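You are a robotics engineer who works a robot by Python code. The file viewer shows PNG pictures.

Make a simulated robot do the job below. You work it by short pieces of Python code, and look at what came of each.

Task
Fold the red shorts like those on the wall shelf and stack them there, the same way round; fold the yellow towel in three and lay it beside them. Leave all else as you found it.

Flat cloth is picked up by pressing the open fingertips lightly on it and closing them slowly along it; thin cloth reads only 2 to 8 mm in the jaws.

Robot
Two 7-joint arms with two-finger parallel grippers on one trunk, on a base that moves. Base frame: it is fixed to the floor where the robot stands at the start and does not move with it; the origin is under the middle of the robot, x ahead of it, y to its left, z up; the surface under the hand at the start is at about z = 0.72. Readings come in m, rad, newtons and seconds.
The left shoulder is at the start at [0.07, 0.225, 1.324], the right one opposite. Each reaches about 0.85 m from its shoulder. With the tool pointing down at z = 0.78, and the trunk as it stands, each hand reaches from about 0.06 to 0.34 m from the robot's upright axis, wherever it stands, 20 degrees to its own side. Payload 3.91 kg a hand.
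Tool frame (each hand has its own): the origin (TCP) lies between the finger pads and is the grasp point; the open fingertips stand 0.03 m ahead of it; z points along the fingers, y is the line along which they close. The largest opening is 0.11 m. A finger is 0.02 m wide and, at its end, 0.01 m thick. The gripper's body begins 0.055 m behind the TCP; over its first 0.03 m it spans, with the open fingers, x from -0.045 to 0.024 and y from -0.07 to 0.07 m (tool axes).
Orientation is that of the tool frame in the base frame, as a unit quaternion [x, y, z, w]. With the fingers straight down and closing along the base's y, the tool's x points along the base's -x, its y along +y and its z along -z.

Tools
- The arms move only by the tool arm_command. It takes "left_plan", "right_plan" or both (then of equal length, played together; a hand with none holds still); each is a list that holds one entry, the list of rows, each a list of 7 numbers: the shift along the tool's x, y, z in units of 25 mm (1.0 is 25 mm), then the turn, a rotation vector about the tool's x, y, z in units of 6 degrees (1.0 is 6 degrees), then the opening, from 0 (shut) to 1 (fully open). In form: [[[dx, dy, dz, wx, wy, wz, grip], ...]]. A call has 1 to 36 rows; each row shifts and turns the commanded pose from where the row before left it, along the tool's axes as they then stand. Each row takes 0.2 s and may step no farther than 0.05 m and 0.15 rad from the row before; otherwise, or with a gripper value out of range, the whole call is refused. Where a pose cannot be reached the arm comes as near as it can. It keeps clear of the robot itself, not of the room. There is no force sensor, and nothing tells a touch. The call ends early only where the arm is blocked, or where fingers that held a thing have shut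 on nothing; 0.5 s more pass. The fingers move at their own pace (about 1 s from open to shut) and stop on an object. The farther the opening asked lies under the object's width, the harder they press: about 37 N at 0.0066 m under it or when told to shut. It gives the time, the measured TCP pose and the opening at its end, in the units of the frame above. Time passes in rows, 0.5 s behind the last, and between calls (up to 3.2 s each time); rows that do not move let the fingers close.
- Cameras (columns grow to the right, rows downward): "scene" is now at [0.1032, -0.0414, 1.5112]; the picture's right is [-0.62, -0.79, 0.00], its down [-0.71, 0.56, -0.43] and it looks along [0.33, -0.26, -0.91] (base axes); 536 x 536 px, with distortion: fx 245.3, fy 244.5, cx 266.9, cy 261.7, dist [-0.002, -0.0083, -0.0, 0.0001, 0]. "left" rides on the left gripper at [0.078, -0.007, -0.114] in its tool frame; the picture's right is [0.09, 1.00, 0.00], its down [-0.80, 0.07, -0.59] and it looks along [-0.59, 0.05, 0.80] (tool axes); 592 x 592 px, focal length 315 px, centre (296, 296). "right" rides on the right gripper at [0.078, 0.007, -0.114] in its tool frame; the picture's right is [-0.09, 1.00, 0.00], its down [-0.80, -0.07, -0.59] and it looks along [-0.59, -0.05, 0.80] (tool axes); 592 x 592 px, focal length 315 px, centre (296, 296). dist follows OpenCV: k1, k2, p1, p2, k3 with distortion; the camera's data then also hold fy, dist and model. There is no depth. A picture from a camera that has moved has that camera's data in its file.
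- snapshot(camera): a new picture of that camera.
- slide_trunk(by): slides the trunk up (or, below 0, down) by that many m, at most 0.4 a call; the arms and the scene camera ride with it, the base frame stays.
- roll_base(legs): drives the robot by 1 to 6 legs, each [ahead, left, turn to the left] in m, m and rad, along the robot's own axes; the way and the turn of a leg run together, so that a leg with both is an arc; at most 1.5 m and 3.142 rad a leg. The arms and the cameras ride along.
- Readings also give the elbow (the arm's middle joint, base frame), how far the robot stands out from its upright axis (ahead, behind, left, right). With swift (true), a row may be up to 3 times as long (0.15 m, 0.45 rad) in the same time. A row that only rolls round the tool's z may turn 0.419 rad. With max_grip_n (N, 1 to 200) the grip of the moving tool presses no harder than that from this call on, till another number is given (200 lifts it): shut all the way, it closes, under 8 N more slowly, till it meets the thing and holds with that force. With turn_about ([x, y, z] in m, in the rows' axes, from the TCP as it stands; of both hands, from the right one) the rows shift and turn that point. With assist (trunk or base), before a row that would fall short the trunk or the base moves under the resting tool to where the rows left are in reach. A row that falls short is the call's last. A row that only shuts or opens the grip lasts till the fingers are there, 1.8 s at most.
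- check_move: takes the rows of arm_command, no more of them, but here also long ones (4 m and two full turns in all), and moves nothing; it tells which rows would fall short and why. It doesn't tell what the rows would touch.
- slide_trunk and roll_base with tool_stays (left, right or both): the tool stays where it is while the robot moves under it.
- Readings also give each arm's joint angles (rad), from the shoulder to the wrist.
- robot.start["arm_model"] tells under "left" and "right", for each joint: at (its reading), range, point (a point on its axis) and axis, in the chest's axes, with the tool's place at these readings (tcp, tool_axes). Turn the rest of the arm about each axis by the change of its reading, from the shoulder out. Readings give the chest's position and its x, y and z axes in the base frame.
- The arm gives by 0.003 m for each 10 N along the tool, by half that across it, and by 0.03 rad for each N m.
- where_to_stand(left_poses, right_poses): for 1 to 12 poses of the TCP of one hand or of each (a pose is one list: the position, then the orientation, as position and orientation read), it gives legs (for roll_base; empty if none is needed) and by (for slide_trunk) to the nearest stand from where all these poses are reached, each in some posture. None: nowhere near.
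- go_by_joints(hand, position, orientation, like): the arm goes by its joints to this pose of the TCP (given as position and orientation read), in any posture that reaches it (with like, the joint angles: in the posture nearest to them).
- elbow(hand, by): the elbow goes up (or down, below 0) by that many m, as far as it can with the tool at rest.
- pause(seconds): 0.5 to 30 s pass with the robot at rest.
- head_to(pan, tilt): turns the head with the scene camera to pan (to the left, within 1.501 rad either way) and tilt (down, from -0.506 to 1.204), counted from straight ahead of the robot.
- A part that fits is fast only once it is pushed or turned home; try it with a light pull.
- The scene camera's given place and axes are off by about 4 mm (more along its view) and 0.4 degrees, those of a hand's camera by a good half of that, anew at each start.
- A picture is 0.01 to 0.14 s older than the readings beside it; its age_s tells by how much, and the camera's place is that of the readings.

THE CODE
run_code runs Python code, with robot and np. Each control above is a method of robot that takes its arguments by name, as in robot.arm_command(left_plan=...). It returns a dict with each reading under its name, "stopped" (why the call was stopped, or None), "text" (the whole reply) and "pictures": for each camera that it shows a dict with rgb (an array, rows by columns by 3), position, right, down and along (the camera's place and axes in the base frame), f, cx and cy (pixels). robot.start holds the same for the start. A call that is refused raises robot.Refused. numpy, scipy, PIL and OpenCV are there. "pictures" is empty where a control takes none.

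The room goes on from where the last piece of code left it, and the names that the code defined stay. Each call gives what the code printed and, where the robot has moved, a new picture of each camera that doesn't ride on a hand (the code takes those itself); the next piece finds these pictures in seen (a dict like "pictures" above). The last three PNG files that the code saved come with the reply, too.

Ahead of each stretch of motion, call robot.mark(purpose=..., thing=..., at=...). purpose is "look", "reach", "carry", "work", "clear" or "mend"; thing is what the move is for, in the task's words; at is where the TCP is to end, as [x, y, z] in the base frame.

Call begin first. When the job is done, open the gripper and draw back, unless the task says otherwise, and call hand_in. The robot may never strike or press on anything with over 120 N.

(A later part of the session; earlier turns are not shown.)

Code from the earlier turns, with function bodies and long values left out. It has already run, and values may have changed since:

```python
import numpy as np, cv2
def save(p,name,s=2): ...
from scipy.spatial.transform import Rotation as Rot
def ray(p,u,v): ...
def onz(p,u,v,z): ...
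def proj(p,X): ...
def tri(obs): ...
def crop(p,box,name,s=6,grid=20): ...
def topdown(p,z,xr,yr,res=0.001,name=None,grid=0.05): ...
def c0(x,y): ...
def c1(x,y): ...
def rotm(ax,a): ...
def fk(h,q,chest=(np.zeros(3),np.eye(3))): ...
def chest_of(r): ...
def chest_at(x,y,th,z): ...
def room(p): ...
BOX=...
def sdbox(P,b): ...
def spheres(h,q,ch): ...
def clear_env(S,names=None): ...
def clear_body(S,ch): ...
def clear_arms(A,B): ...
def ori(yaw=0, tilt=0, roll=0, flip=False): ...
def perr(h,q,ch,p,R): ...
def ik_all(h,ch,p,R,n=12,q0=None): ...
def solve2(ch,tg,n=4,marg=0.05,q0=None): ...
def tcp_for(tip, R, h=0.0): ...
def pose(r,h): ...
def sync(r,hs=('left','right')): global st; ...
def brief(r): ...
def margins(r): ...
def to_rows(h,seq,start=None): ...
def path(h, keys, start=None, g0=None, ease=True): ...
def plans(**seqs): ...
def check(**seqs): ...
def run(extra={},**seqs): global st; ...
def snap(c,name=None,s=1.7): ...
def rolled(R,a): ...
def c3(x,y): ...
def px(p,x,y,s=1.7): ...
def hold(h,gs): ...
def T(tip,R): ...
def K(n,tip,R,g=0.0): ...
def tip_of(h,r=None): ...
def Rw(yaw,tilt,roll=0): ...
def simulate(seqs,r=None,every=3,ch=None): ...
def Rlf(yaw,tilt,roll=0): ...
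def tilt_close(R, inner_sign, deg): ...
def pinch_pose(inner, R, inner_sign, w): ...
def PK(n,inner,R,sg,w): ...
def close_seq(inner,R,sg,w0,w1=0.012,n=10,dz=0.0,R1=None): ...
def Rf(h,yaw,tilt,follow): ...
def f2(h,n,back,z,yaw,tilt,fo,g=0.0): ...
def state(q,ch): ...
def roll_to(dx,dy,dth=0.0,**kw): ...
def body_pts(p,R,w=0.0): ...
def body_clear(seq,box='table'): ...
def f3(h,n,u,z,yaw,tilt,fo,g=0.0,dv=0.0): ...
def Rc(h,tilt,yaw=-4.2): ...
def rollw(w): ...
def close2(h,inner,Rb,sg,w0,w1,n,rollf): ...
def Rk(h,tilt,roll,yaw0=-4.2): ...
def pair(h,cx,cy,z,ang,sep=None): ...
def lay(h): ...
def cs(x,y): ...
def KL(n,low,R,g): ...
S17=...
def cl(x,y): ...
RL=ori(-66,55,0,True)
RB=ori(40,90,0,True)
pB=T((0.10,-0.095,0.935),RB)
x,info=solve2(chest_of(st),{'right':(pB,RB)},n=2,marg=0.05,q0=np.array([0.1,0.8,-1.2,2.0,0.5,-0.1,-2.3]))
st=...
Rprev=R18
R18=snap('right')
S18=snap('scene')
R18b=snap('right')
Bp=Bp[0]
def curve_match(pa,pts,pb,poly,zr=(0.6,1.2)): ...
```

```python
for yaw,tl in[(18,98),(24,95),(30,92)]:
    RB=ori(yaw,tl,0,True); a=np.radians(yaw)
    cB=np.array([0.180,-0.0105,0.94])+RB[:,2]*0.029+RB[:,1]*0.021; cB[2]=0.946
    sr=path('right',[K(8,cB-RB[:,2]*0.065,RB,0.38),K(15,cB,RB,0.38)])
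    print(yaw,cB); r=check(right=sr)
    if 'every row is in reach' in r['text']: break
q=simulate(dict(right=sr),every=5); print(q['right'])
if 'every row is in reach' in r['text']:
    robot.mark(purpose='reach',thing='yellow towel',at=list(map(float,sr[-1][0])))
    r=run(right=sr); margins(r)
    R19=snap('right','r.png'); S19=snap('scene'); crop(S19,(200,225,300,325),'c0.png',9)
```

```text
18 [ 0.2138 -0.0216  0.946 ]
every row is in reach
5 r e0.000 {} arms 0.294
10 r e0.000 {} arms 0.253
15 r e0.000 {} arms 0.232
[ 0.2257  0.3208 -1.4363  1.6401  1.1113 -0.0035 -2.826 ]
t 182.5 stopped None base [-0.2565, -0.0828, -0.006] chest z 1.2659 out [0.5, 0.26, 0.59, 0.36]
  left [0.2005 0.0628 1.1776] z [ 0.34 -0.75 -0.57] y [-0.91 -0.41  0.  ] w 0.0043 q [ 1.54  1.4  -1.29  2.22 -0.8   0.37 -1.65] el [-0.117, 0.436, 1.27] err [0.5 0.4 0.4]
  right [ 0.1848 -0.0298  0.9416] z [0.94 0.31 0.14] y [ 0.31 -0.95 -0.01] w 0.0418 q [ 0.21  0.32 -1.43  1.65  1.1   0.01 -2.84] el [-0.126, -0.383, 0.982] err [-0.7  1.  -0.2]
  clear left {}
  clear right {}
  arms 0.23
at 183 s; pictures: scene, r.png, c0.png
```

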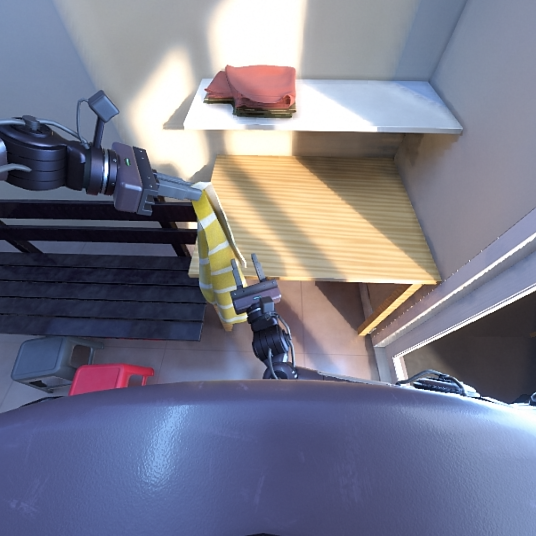

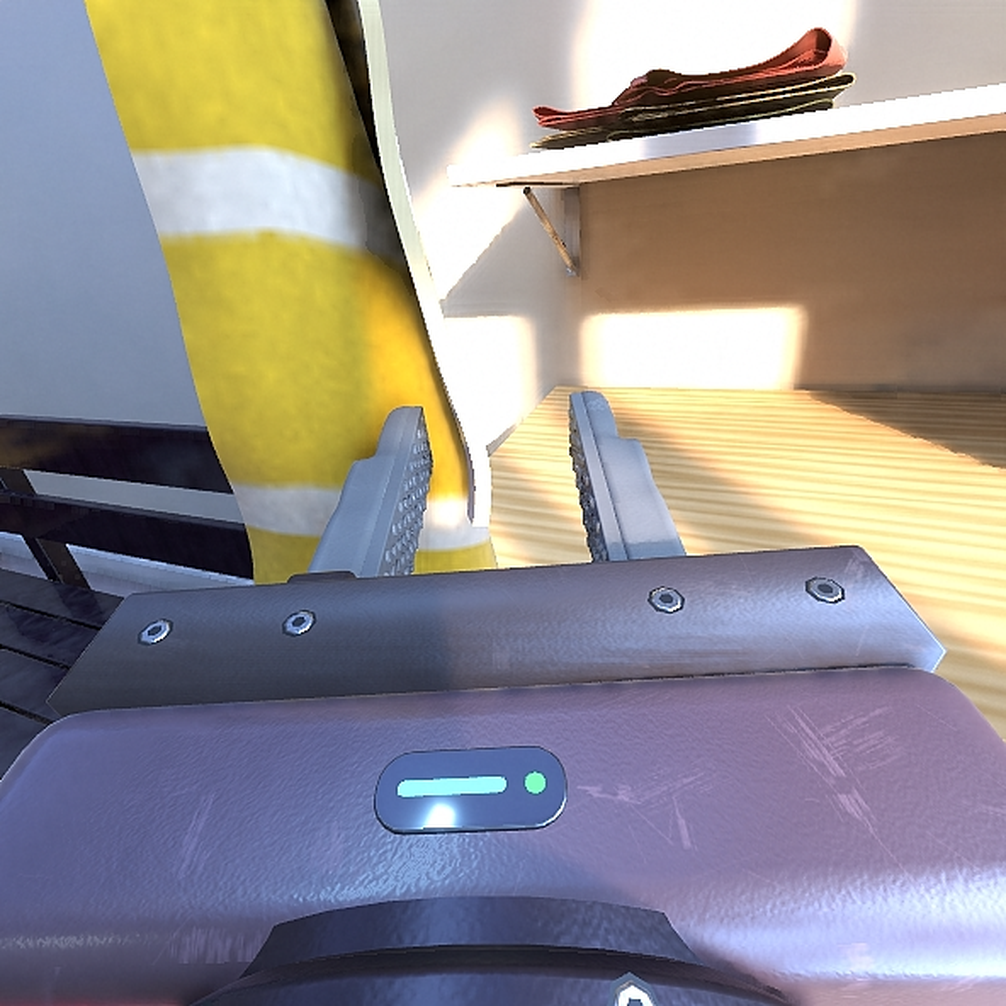

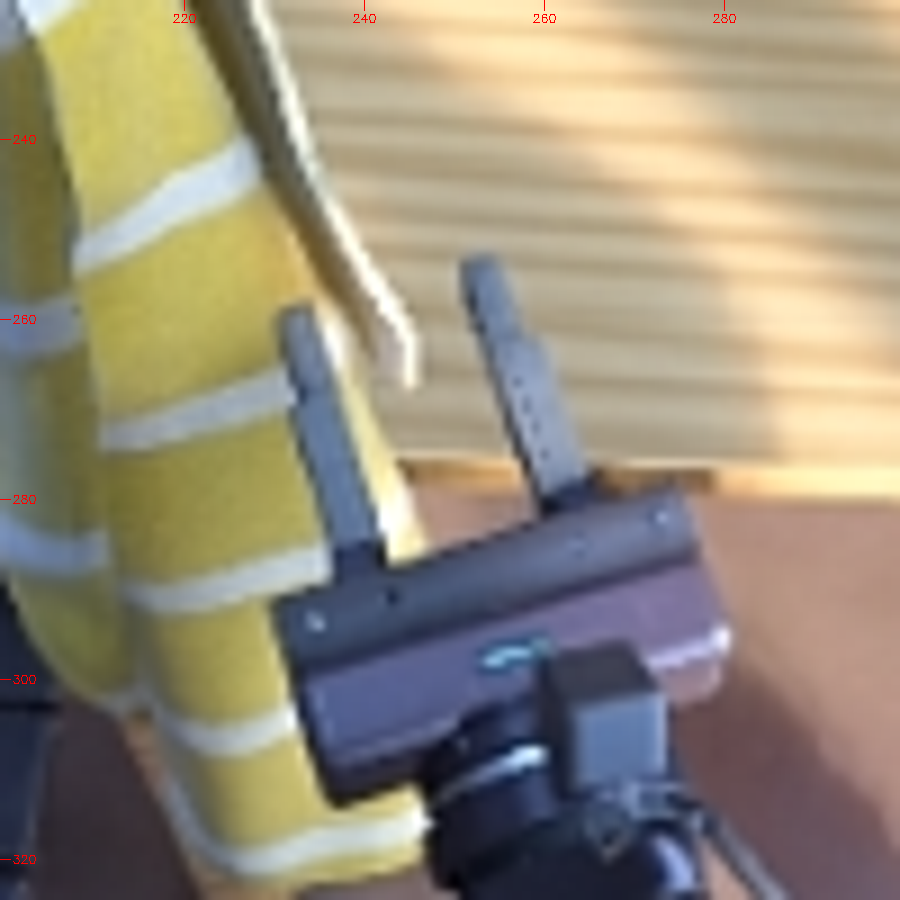

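```python
R19=snap('right'); S19=snap('scene'); crop(S19,(215,235,275,295),'c0.png',12); crop(R19,(220,210,380,340),'c1.png',6)
p,R=pose(st,'right'); X=tri([px(R19,480,527),(S19,245,267.5)]); print(X,(X[0]-p)@R)
```

```text
(array([ 0.1903, -0.0237,  0.9257]), [0.0037097799822054045, 0.003709779982205287]) [-0.0168 -0.004   0.0048]
at 186 s; pictures: c0.png, c1.png
```

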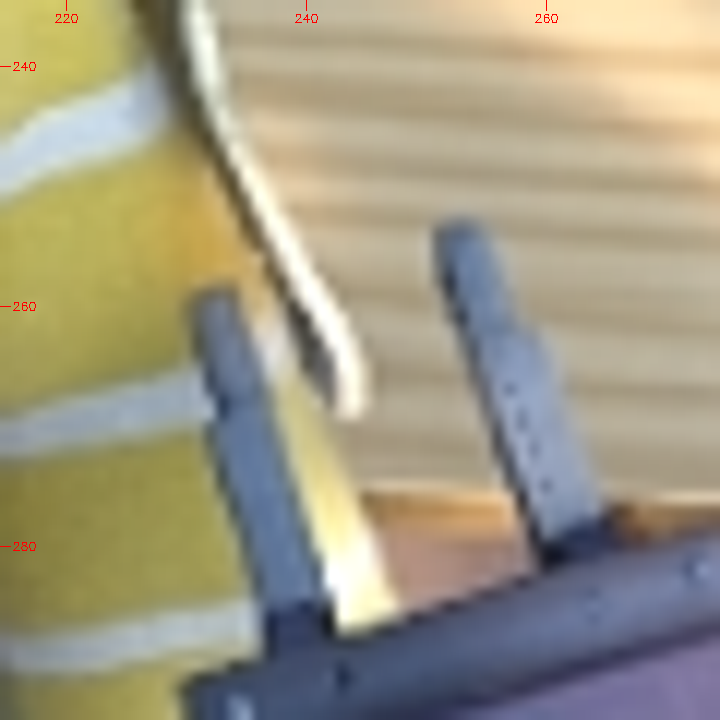

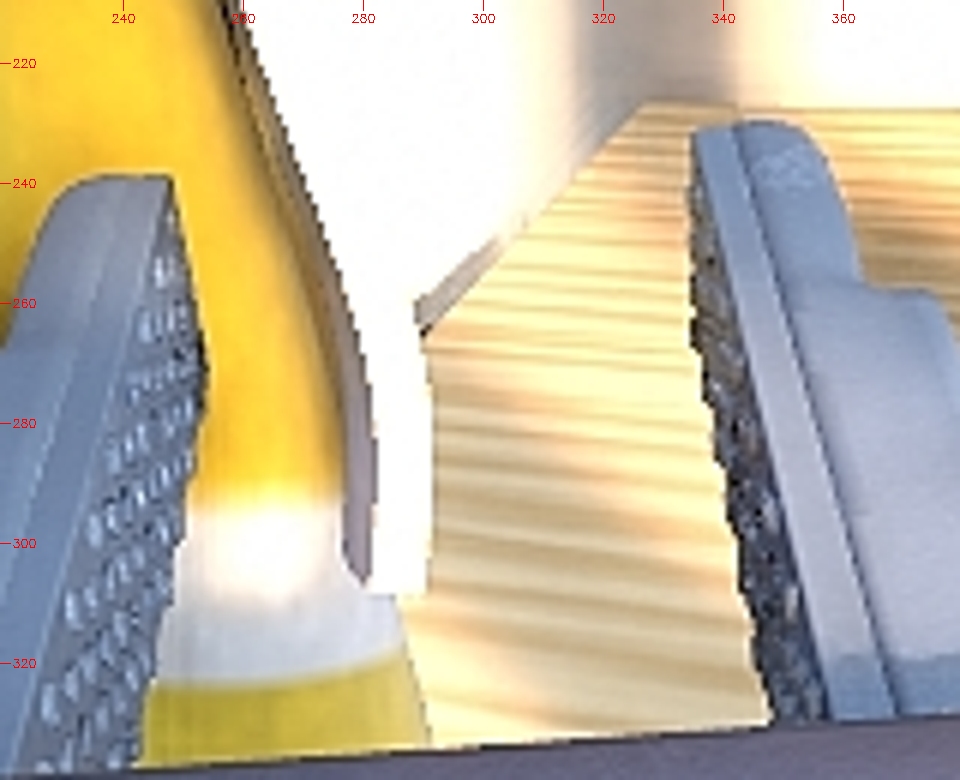

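```python
for tl in(128,122,115):
    RB=ori(20,tl,0,True); cB=np.array([0.219,-0.016,0.9465])
    sr=path('right',[K(5,cB,RB,0.3),K(8,cB+np.array([0.001,0,0.001]),RB,0.0)],ease=False); sr+=[sr[-1]]
    print(tl); r=check(right=sr)
    if 'every row is in reach' in r['text']: break
if 'every row is in reach' in r['text']:
    robot.mark(purpose='work',thing='yellow towel',at=list(map(float,sr[-1][0])))
    r=run(right=sr); margins(r)
    R19=snap('right','r.png'); S19=snap('scene'); crop(S19,(200,225,300,325),'c0.png',9)
```

```text
128
every row is in reach
t 194.7 stopped None base [-0.2565, -0.0828, -0.006] chest z 1.266 out [0.5, 0.26, 0.59, 0.28]
  left [0.2004 0.0628 1.1776] z [ 0.34 -0.75 -0.57] y [-0.91 -0.41  0.  ] w 0.0043 q [ 1.54  1.4  -1.29  2.22 -0.8   0.37 -1.65] el [-0.117, 0.436, 1.27] err [0.4 0.4 0.4]
  right [ 0.1972 -0.0231  0.929 ] z [0.74 0.27 0.61] y [ 0.35 -0.94 -0.  ] w 0.0035 q [ 0.16 -0.04 -1.17  0.95  1.26  0.83 -2.44] el [-0.134, -0.276, 0.972] err [-0.6  1.  -0. ]
  clear left {}
  clear right {}
  arms 0.295
at 195 s; pictures: scene, r.png, c0.png
```

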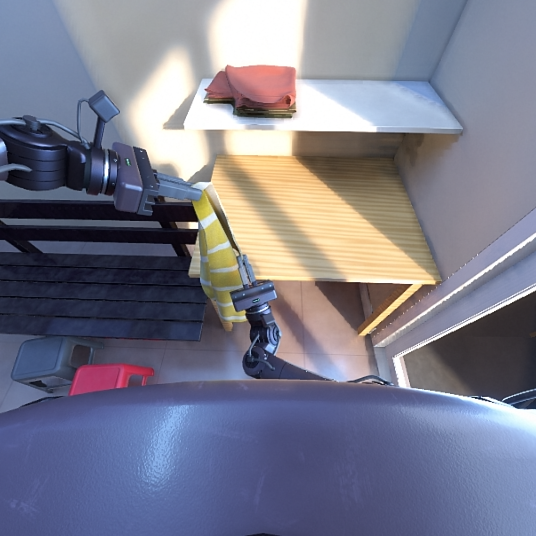

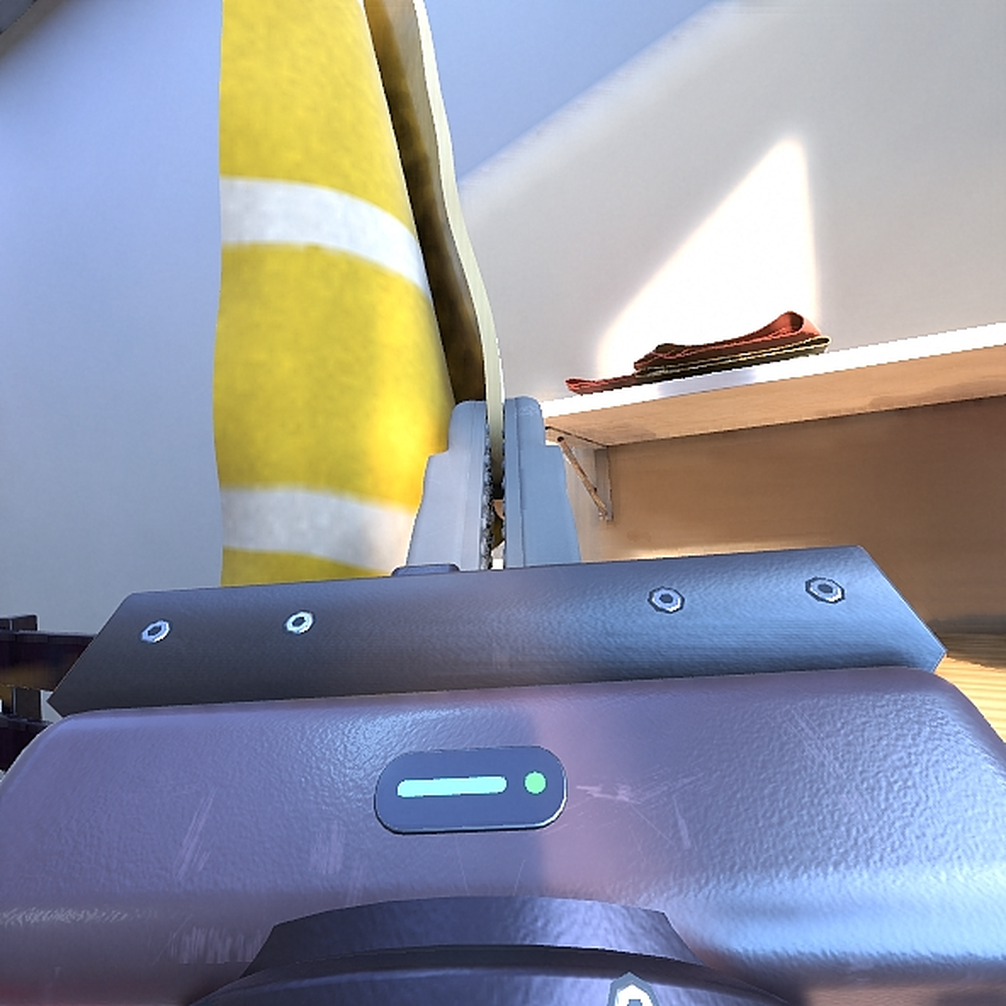

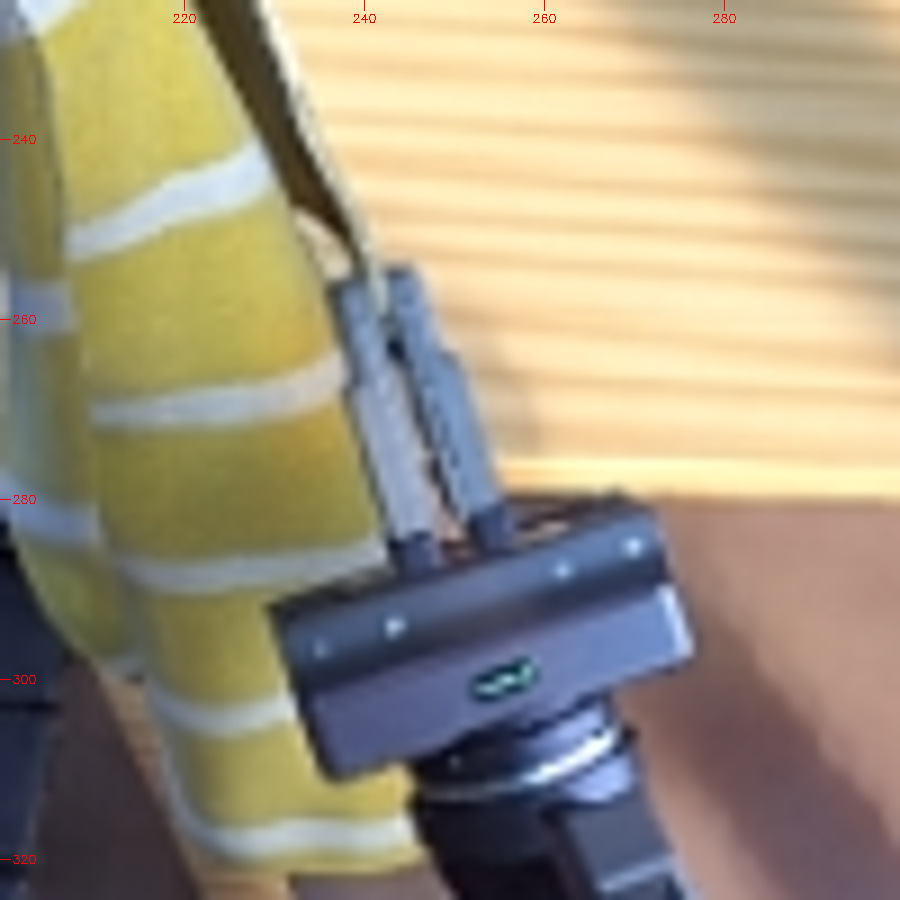

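```python
def Rt(h,yaw,tilt,follow=0,base=-2.2):
    s=1 if h=='right' else -1
    return rolled(ori(s*yaw+base,tilt,0,True),-s*follow)
def seg(c,a,d):
    v=np.array([0.0,np.cos(np.radians(a)),np.sin(np.radians(a))])*d/2; v[0]=0.038*v[1]
    return np.array(c)+v,np.array(c)-v
kl=[];kr=[]
for n,c,a,d,Rl_,Rr_ in[(8,(0.215,-0.015,1.03),55,0.225,Rt('left',68,54),ori(36,104,0,True)),(16,(0.22,-0.055,0.96),25,0.232,Rt('left',73,52),ori(58,74,0,True)),(26,(0.225,-0.075,0.90),0,0.236,Rt('left',80,50),Rt('right',80,48))]:
    l,r_=seg(c,a,d); kl.append(K(n,l,Rl_)); kr.append(K(n,r_,Rr_))
Sp={'left':path('left',kl),'right':path('right',kr)}
print(np.round([np.linalg.norm(a[0]+0.03*a[1][:,2]-b[0]-0.03*b[1][:,2]) for a,b in zip(Sp['left'],Sp['right'])],3))
q=simulate(Sp,every=4); print(q); r=check(**Sp)
```

```text
[0.221 0.223 0.223 0.224 0.224 0.224 0.224 0.224 0.225 0.226 0.226 0.227
 0.229 0.231 0.232 0.232 0.232 0.233 0.234 0.235 0.235 0.236 0.236 0.236
 0.236 0.236]
4 l e0.000 {} r e0.000 {} arms 0.297
8 l e0.000 {} r e0.000 {} arms 0.296
12 l e0.000 {} r e0.000 {} arms 0.306
16 l e0.000 {} r e0.000 {'rwall': 0.04} arms 0.322
20 l e0.000 {} r e0.000 {'rwall': 0.039} arms 0.326
24 l e0.000 {} r e0.000 {'rwall': 0.047} arms 0.311
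26 l e0.000 {} r e0.000 {'rwall': 0.052} arms 0.302
{'left': array([ 1.1981,  1.0728, -1.6328,  1.7128, -0.6044,  0.4127, -2.3366]), 'right': array([ 1.0233,  1.0863, -1.4214,  1.7873, -0.6687,  0.2706, -2.311 ])}
every row is in reach
at 195 s; pictures: scene
```

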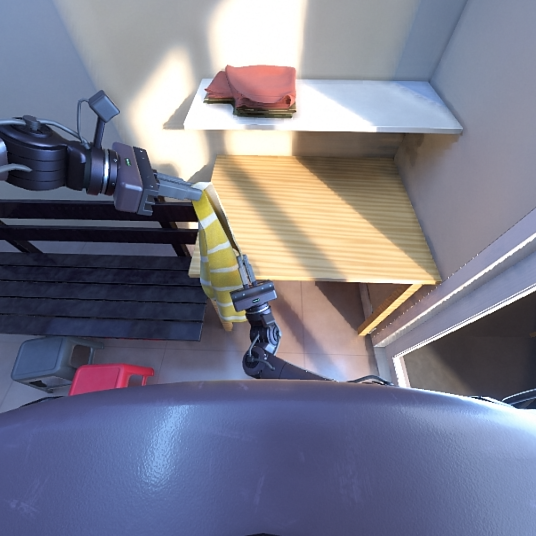

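```python
kl=[];kr=[]
for n,c,a,d,Rl_,Rr_ in[(8,(0.218,0.0,1.02),55,0.225,Rt('left',68,54),ori(36,104,0,True)),(16,(0.225,-0.03,0.94),25,0.232,Rt('left',73,52),ori(58,74,0,True)),(26,(0.23,-0.055,0.88),0,0.238,Rt('left',80,50),Rt('right',80,48))]:
    l,r_=seg(c,a,d); kl.append(K(n,l,Rl_)); kr.append(K(n,r_,Rr_))
Sp={'left':path('left',kl),'right':path('right',kr)}
q=simulate(Sp,every=4); r=check(**Sp)
if 'every row is in reach' in r['text']:
    robot.mark(purpose='work',thing='yellow towel',at=list(map(float,Sp['right'][-1][0])))
    r=run(**Sp); margins(r)
    R20=snap('right','r.png'); L20=snap('left','l.png'); S20=snap('scene'); crop(S20,(170,230,340,390),'c0.png',6)
```

```text
4 l e0.000 {} r e0.000 {} arms 0.297
8 l e0.000 {} r e0.000 {} arms 0.296
12 l e0.000 {} r e0.000 {} arms 0.306
16 l e0.000 {} r e0.000 {'rwall': 0.055} arms 0.322
20 l e0.000 {} r e0.000 {'rwall': 0.052} arms 0.326
24 l e0.000 {} r e0.000 {'rwall': 0.059} arms 0.314
26 l e0.000 {} r e0.000 {'rwall': 0.065} arms 0.304
every row is in reach
t 201.3 stopped None base [-0.2565, -0.0828, -0.006] chest z 1.2669 out [0.54, 0.26, 0.55, 0.54]
  left [0.2314 0.0875 0.8992] z [ 0.1  -0.76 -0.65] y [-0.99 -0.13 -0.  ] w 0.0043 q [ 1.18  1.09 -1.66  1.65 -0.58  0.47 -2.4 ] el [-0.041, 0.399, 1.206] err [-0.   0.7 -0.1]
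  right [ 0.2211 -0.1941  0.8999] z [ 0.16  0.73 -0.66] y [ 0.98 -0.21  0.  ] w 0.0035 q [ 1.01  1.02 -1.46  1.76 -0.62  0.22 -2.32] el [-0.042, -0.552, 1.176] err [ 0.3  1.7 -0.2]
  clear left {}
  clear right {'rwall': 0.062}
  arms 0.304
at 203 s; pictures: scene, r.png, l.png, c0.png
```

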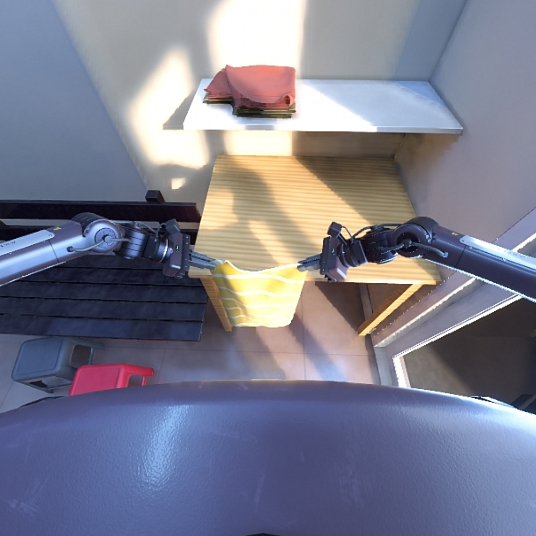

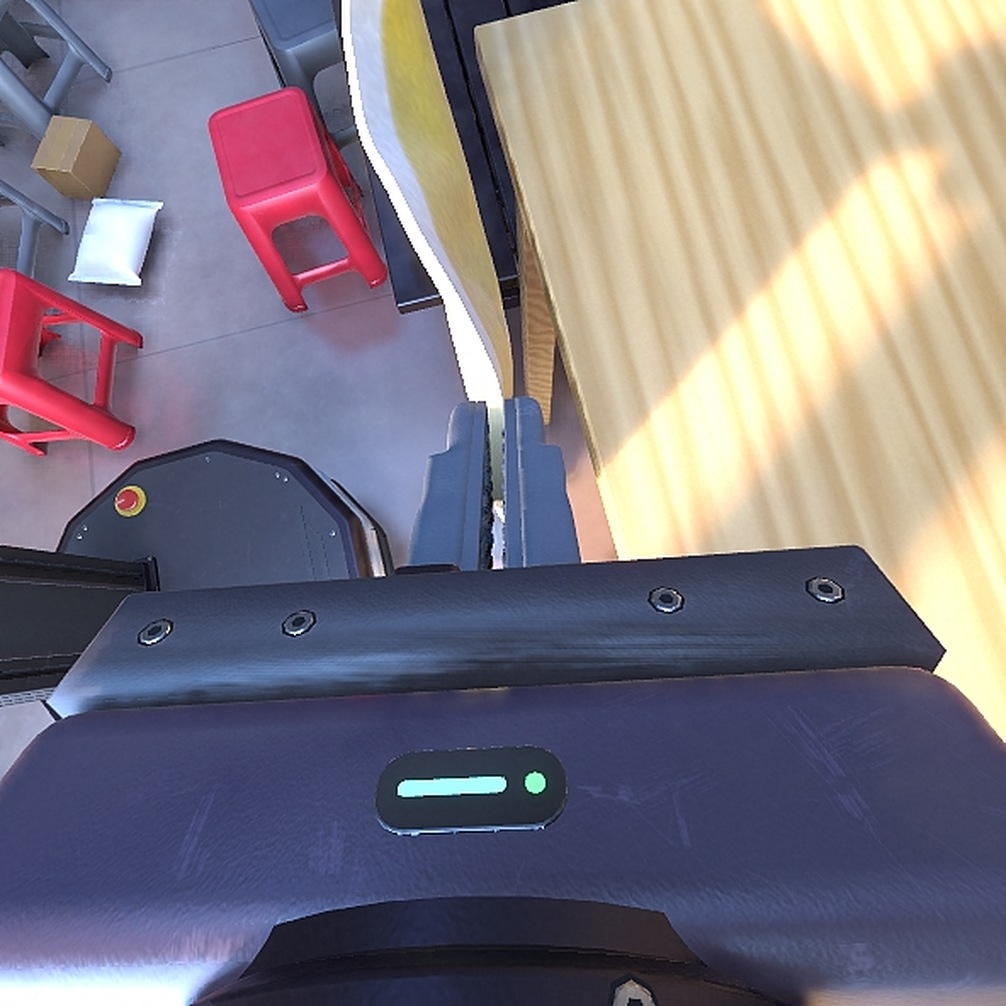

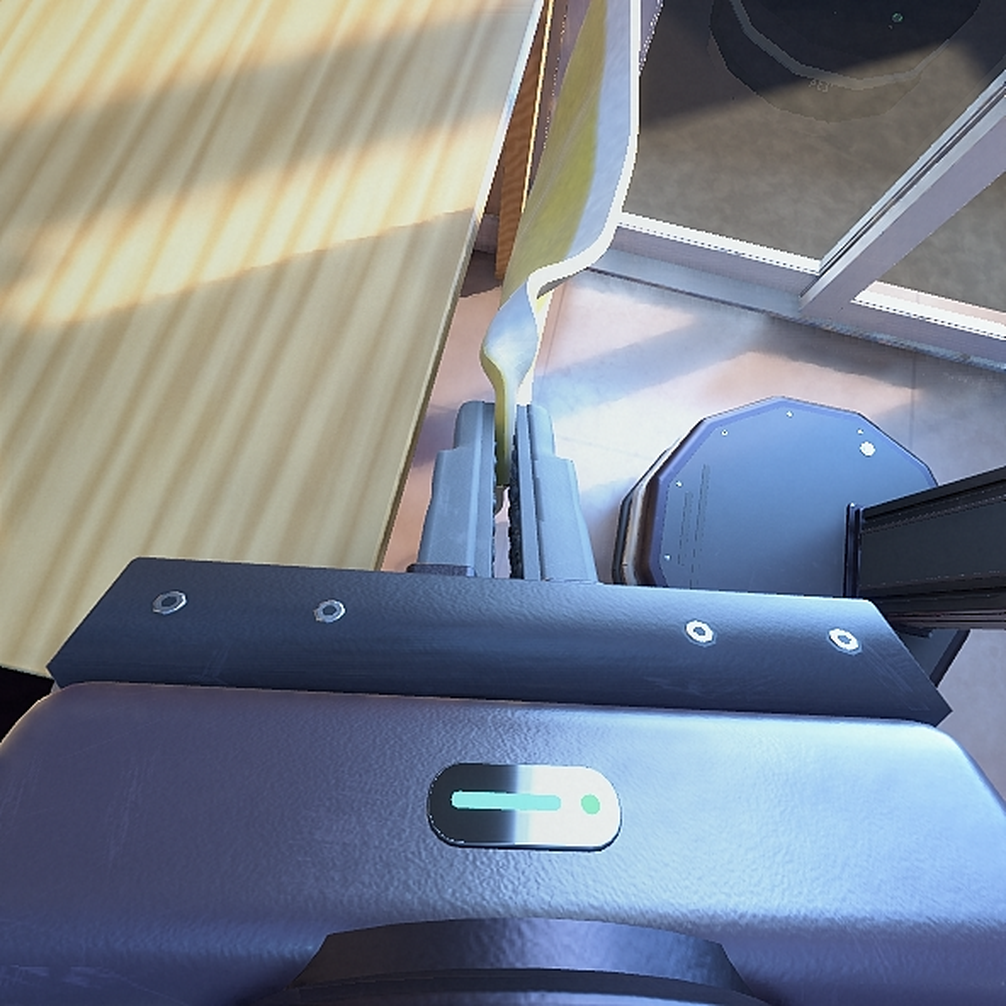

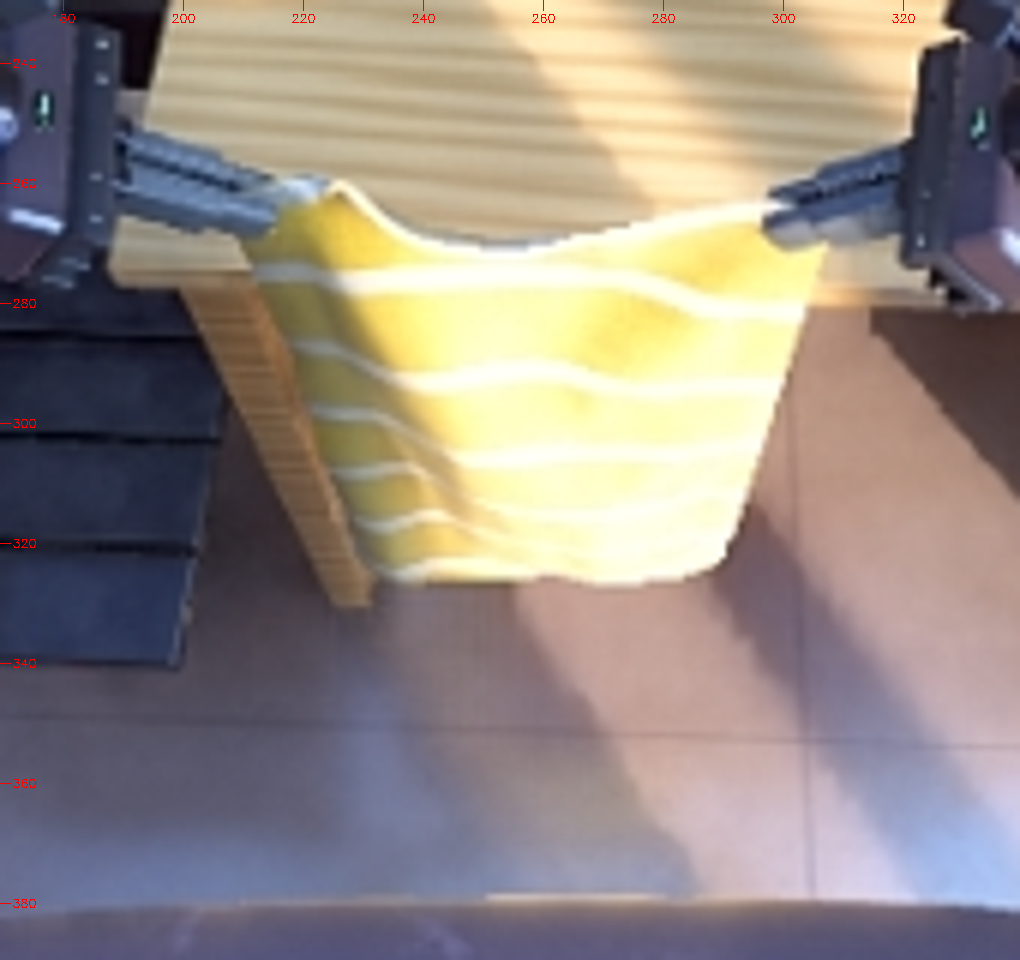

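```python
ps=snap('scene','s.png'); pl=snap('left','l.png'); pr=snap('right','r.png')
brief(st)
```

```text
t 201.3 stopped None base [-0.2565, -0.0828, -0.006] chest z 1.2669 out [0.54, 0.26, 0.55, 0.54]
  left [0.2314 0.0875 0.8992] z [ 0.1  -0.76 -0.65] y [-0.99 -0.13 -0.  ] w 0.0043 q [ 1.18  1.09 -1.66  1.65 -0.58  0.47 -2.4 ] el [-0.041, 0.399, 1.206] err [-0.   0.7 -0.1]
  right [ 0.2211 -0.1941  0.8999] z [ 0.16  0.73 -0.66] y [ 0.98 -0.21  0.  ] w 0.0035 q [ 1.01  1.02 -1.46  1.76 -0.62  0.22 -2.32] el [-0.042, -0.552, 1.176] err [ 0.3  1.7 -0.2]
at 206 s; pictures: s.png, l.png, r.png
```

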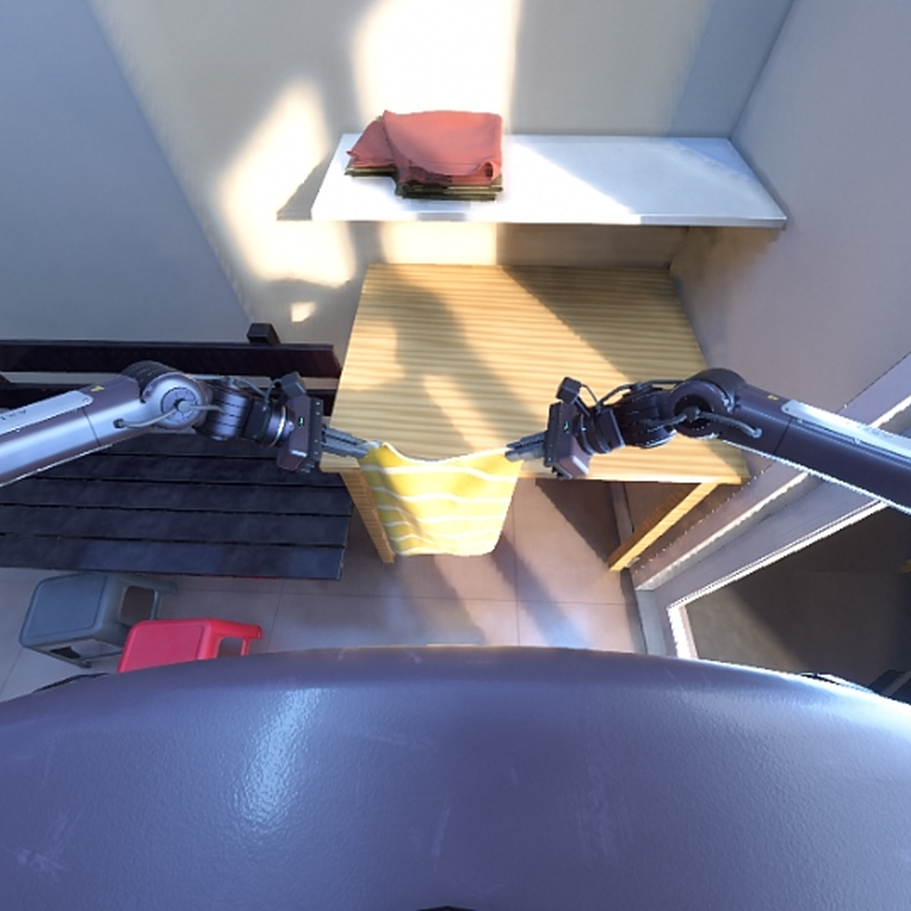

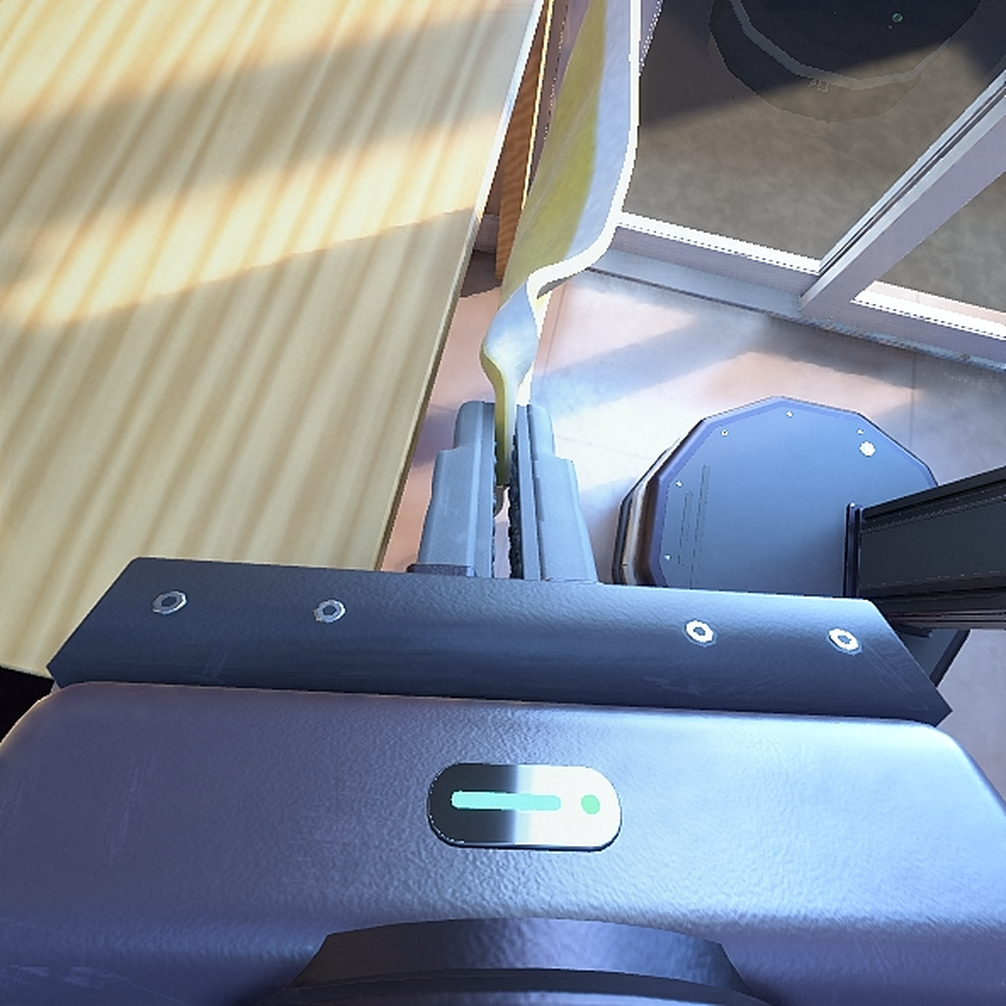

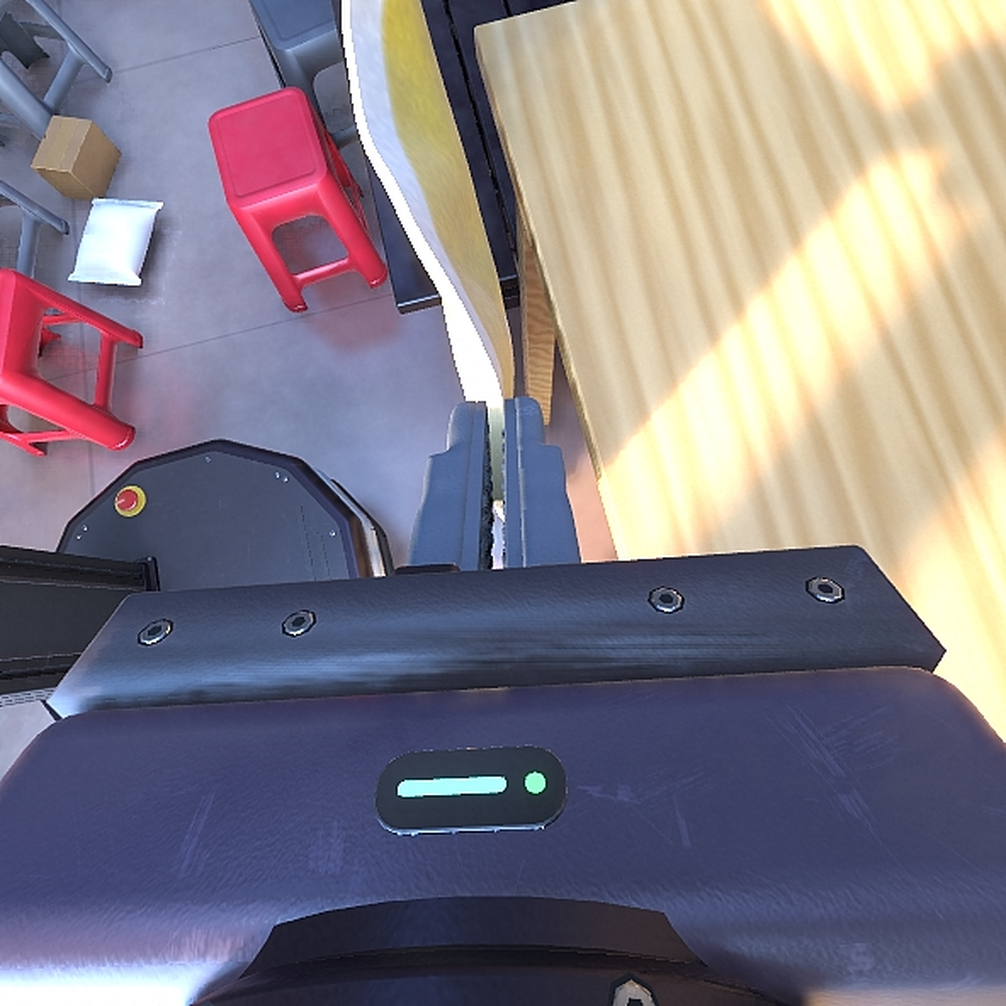

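```python
print(BOX)
print(tip_of('left'),tip_of('right'))
crop(ps,(190,240,330,340),'c.png',7)
```

```text
{'table': ([0.29, -0.68, 0.66], [0.98, 0.2, 0.72]), 'shelf': ([0.65, -0.68, 1.018], [0.99, 0.21, 1.045]), 'rwall': ([-2, -2, 0], [2, -0.675, 3]), 'bwall': ([0.98, -2, 0], [2, 2, 3]), 'bench': ([0.145, 0.205, 0.0], [0.58, 1.5, 0.394]), 'benchback': ([0.55, 0.205, 0.45], [0.66, 1.5, 0.79]), 'stack': ([0.68, -0.16, 1.04], [0.97, 0.16, 1.12]), 'stool': ([-0.2, 0.5, 0], [0.15, 1.3, 0.3])}
[0.2345 0.0648 0.8798] [ 0.2259 -0.1722  0.88  ]
at 206 s; pictures: c.png
```

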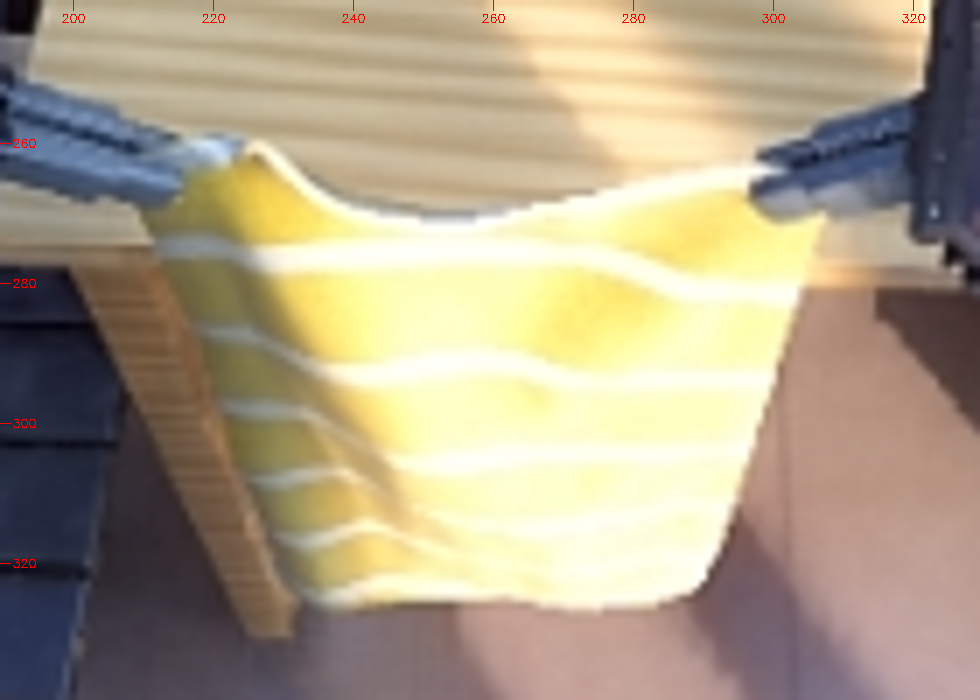

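```python
SEP=0.256; CY=-0.055
def cy(x): return CY-0.038*(x-0.23)
def TK(h,n,x,z,yaw,tilt,fol,g=0.0,sep=None): return K(n,pair(h,x,cy(x),z,-2.2,sep),Rt(h,yaw,tilt,fol),g)
for bx,cz,yaw,tilt in [(0.0,1.267,80,50),(0.0,1.267,70,58),(0.0,1.15,70,58),(0.03,1.10,70,58),(0.03,1.15,60,55),(0.03,1.2,60,58)]:
    ch=chest_at(bx,-0.083,0,cz)
    for x,z in [(0.75,0.80),(0.60,0.88),(0.42,0.76)]:
        tg={h:TK(h,1,x,z,yaw,tilt,0)[1:3] for h in('left','right')}
        q0=np.r_[st['left_joint angles'],st['right_joint angles']]
        q,info=solve2(ch,tg,n=1,q0=q0)
        print(bx,cz,yaw,tilt,x,z,info, q[[6,13]].round(2))
```

```text
0.0 1.267 80 50 0.75 0.8 {'left': {'err': 0.061, 'shelf': -0.004, 'stack': 0.035, 'body': 0.079, 'elbow': array([0.34, 0.17, 1.13])}, 'right': {'err': 0.046, 'shelf': 0.0, 'body': 0.072, 'elbow': array([ 0.33, -0.33,  1.13])}, 'arms': 0.299} [-1.92 -1.87]
0.0 1.267 80 50 0.6 0.88 {'left': {'err': 0.001, 'shelf': 0.025, 'stack': 0.055, 'body': 0.15, 'elbow': array([0.3 , 0.32, 1.18])}, 'right': {'err': 0.001, 'shelf': 0.022, 'body': 0.146, 'elbow': array([ 0.28, -0.5 ,  1.16])}, 'arms': 0.326} [-2.55 -2.5 ]
0.0 1.267 80 50 0.42 0.76 {'left': {'err': 0.0, 'body': 0.179, 'elbow': array([0.2 , 0.39, 1.15])}, 'right': {'err': 0.0, 'body': 0.17, 'elbow': array([ 0.18, -0.55,  1.12])}, 'arms': 0.326} [-2.6  -2.58]
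0.0 1.267 70 58 0.75 0.8 {'left': {'err': 0.049, 'shelf': 0.024, 'stack': 0.046, 'body': 0.078, 'elbow': array([0.33, 0.17, 1.12])}, 'right': {'err': 0.033, 'shelf': 0.028, 'body': 0.07, 'elbow': array([ 0.33, -0.33,  1.12])}, 'arms': 0.321} [-1.94 -1.91]
0.0 1.267 70 58 0.6 0.88 {'left': {'err': 0.0, 'shelf': 0.042, 'body': 0.164, 'elbow': array([0.27, 0.35, 1.18])}, 'right': {'err': 0.0, 'shelf': 0.042, 'body': 0.158, 'elbow': array([ 0.25, -0.52,  1.16])}, 'arms': 0.326} [-2.23 -2.27]
0.0 1.267 70 58 0.42 0.76 {'left': {'err': 0.0, 'table': 0.056, 'body': 0.183, 'elbow': array([0.17, 0.39, 1.13])}, 'right': {'err': 0.0, 'table': 0.056, 'body': 0.173, 'elbow': array([ 0.15, -0.55,  1.11])}, 'arms': 0.326} [-2.52 -2.51]
0.0 1.15 70 58 0.75 0.8 {'left': {'err': 0.011, 'shelf': 0.04, 'benchback': 0.044, 'body': 0.091, 'elbow': array([0.35, 0.18, 1.05])}, 'right': {'err': 0.0, 'shelf': 0.037, 'body': 0.102, 'elbow': array([ 0.35, -0.38,  1.06])}, 'arms': 0.326} [-1.79 -1.54]
0.0 1.15 70 58 0.6 0.88 {'left': {'err': 0.0, 'shelf': 0.042, 'body': 0.179, 'elbow': array([0.25, 0.38, 1.11])}, 'right': {'err': 0.0, 'shelf': 0.042, 'body': 0.173, 'elbow': array([ 0.24, -0.55,  1.08])}, 'arms': 0.326} [-2.17 -2.13]
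0.0 1.15 70 58 0.42 0.76 {'left': {'err': 0.0, 'table': 0.056, 'body': 0.205, 'elbow': array([0.15, 0.43, 1.09])}, 'right': {'err': 0.0, 'table': 0.056, 'rwall': 0.044, 'body': 0.177, 'elbow': array([ 0.2 , -0.58,  1.13])}, 'arms': 0.326} [-2.33 -2.14]
0.03 1.1 70 58 0.75 0.8 {'left': {'err': 0.0, 'shelf': 0.045, 'benchback': 0.041, 'body': 0.13, 'elbow': array([0.37, 0.27, 1.06])}, 'right': {'err': 0.0, 'shelf': 0.038, 'body': 0.126, 'elbow': array([ 0.37, -0.43,  1.09])}, 'arms': 0.326} [-1.64 -1.27]
0.03 1.1 70 58 0.6 0.88 {'left': {'err': 0.0, 'shelf': 0.042, 'body': 0.189, 'elbow': array([0.25, 0.4 , 1.07])}, 'right': {'err': 0.0, 'shelf': 0.042, 'rwall': 0.056, 'body': 0.184, 'elbow': array([ 0.24, -0.57,  1.05])}, 'arms': 0.326} [-2.1  -2.03]
0.03 1.1 70 58 0.42 0.76 {'left': {'err': 0.0, 'table': 0.056, 'body': 0.164, 'elbow': array([0.14, 0.44, 1.07])}, 'right': {'err': 0.0, 'table': 0.056, 'rwall': 0.024, 'body': 0.133, 'elbow': array([ 0.18, -0.6 ,  1.1 ])}, 'arms': 0.326} [-2.3  -2.17]
0.03 1.15 60 55 0.75 0.8 {'left': {'err': 0.0, 'shelf': 0.04, 'benchback': 0.054, 'body': 0.129, 'elbow': array([0.37, 0.26, 1.12])}, 'right': {'err': 0.001, 'shelf': 0.027, 'body': 0.127, 'elbow': array([ 0.37, -0.43,  1.14])}, 'arms': 0.312} [-1.36 -1.3 ]
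0.03 1.15 60 55 0.6 0.88 {'left': {'err': 0.0, 'shelf': 0.052, 'body': 0.191, 'elbow': array([0.24, 0.4 , 1.11])}, 'right': {'err': 0.0, 'shelf': 0.052, 'rwall': 0.055, 'body': 0.184, 'elbow': array([ 0.24, -0.57,  1.09])}, 'arms': 0.312} [-2.   -1.95]
0.03 1.15 60 55 0.42 0.76 {'left': {'err': 0.0, 'body': 0.161, 'elbow': array([0.15, 0.44, 1.11])}, 'right': {'err': 0.0, 'rwall': 0.037, 'body': 0.125, 'elbow': array([ 0.21, -0.58,  1.13])}, 'arms': 0.312} [-2.27 -2.14]
0.03 1.2 60 58 0.75 0.8 {'left': {'err': 0.0, 'shelf': 0.045, 'benchback': 0.048, 'body': 0.119, 'elbow': array([0.36, 0.25, 1.1 ])}, 'right': {'err': 0.0, 'shelf': 0.041, 'body': 0.118, 'elbow': array([ 0.37, -0.42,  1.13])}, 'arms': 0.317} [-1.62 -1.31]
0.03 1.2 60 58 0.6 0.88 {'left': {'err': 0.0, 'shelf': 0.056, 'body': 0.188, 'elbow': array([0.24, 0.4 , 1.14])}, 'right': {'err': 0.0, 'shelf': 0.056, 'rwall': 0.059, 'body': 0.181, 'elbow': array([ 0.23, -0.56,  1.12])}, 'arms': 0.317} [-2.07 -2.05]
0.03 1.2 60 58 0.42 0.76 {'left': {'err': 0.0, 'table': 0.056, 'body': 0.189, 'elbow': array([0.17, 0.43, 1.13])}, 'right': {'err': 0.0, 'table': 0.056, 'rwall': 0.05, 'body': 0.14, 'elbow': array([ 0.23, -0.57,  1.14])}, 'arms': 0.317} [-2.34 -2.2 ]
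at 206 s; pictures: none, as the robot has not moved
```

```python
sq={h:path(h,[TK(h,4,0.275,0.885,76,52,0,sep=0.252),TK(h,14,0.42,0.868,62,58,-5,sep=0.256)]) for h in('left','right')}
simulate(sq,every=4)
c=check(**sq)
if 'every row is in reach' in c['text']:
    robot.mark(purpose='carry',thing='yellow towel',at=[float(v) for v in sq['right'][-1][0]])
    r=run(**sq)
    pl=snap('left','l.png'); pr=snap('right','r.png')
    for cz in (1.267,1.2):
        ch=chest_at(0.03,-0.085,-0.006,cz)
        for h in('left','right'):
            S=spheres(h,np.array(st[h+'_joint angles']),ch)[0]
            print(cz,h,{k:round(float(v.min()),3) for k,v in clear_env(S).items() if v.min()<0.1})
```

```text
4 l e0.000 {} r e0.000 {'rwall': 0.069} arms 0.326
8 l e0.000 {} r e0.000 {} arms 0.326
12 l e0.000 {} r e0.000 {} arms 0.325
14 l e0.000 {} r e0.000 {} arms 0.319
every row is in reach
t 209.0 stopped None base [-0.2565, -0.0828, -0.006] chest z 1.2669 out [0.71, 0.26, 0.46, 0.46]
  left [0.4147 0.0886 0.8832] z [ 0.37 -0.77 -0.53] y [-0.88 -0.47  0.07] w 0.0043 q [ 1.12  0.66 -1.54  0.93 -0.43  0.62 -2.18] el [0.038, 0.31, 1.158] err [ 0.9  0.  -0.7]
  right [ 0.4037 -0.2086  0.8844] z [ 0.42  0.74 -0.53] y [ 0.84 -0.53 -0.08] w 0.0038 q [ 1.01  0.65 -1.36  1.08 -0.48  0.39 -2.18] el [0.024, -0.475, 1.138] err [1.4 3.5 0.5]
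1.267 left {'shelf': -0.026, 'stack': -0.002}
1.267 right {'shelf': -0.028, 'stack': 0.061}
1.2 left {'table': 0.099, 'shelf': 0.041, 'benchback': 0.039, 'stack': 0.063}
1.2 right {'shelf': 0.034, 'stack': 0.095}
at 210 s; pictures: scene, l.png, r.png
```

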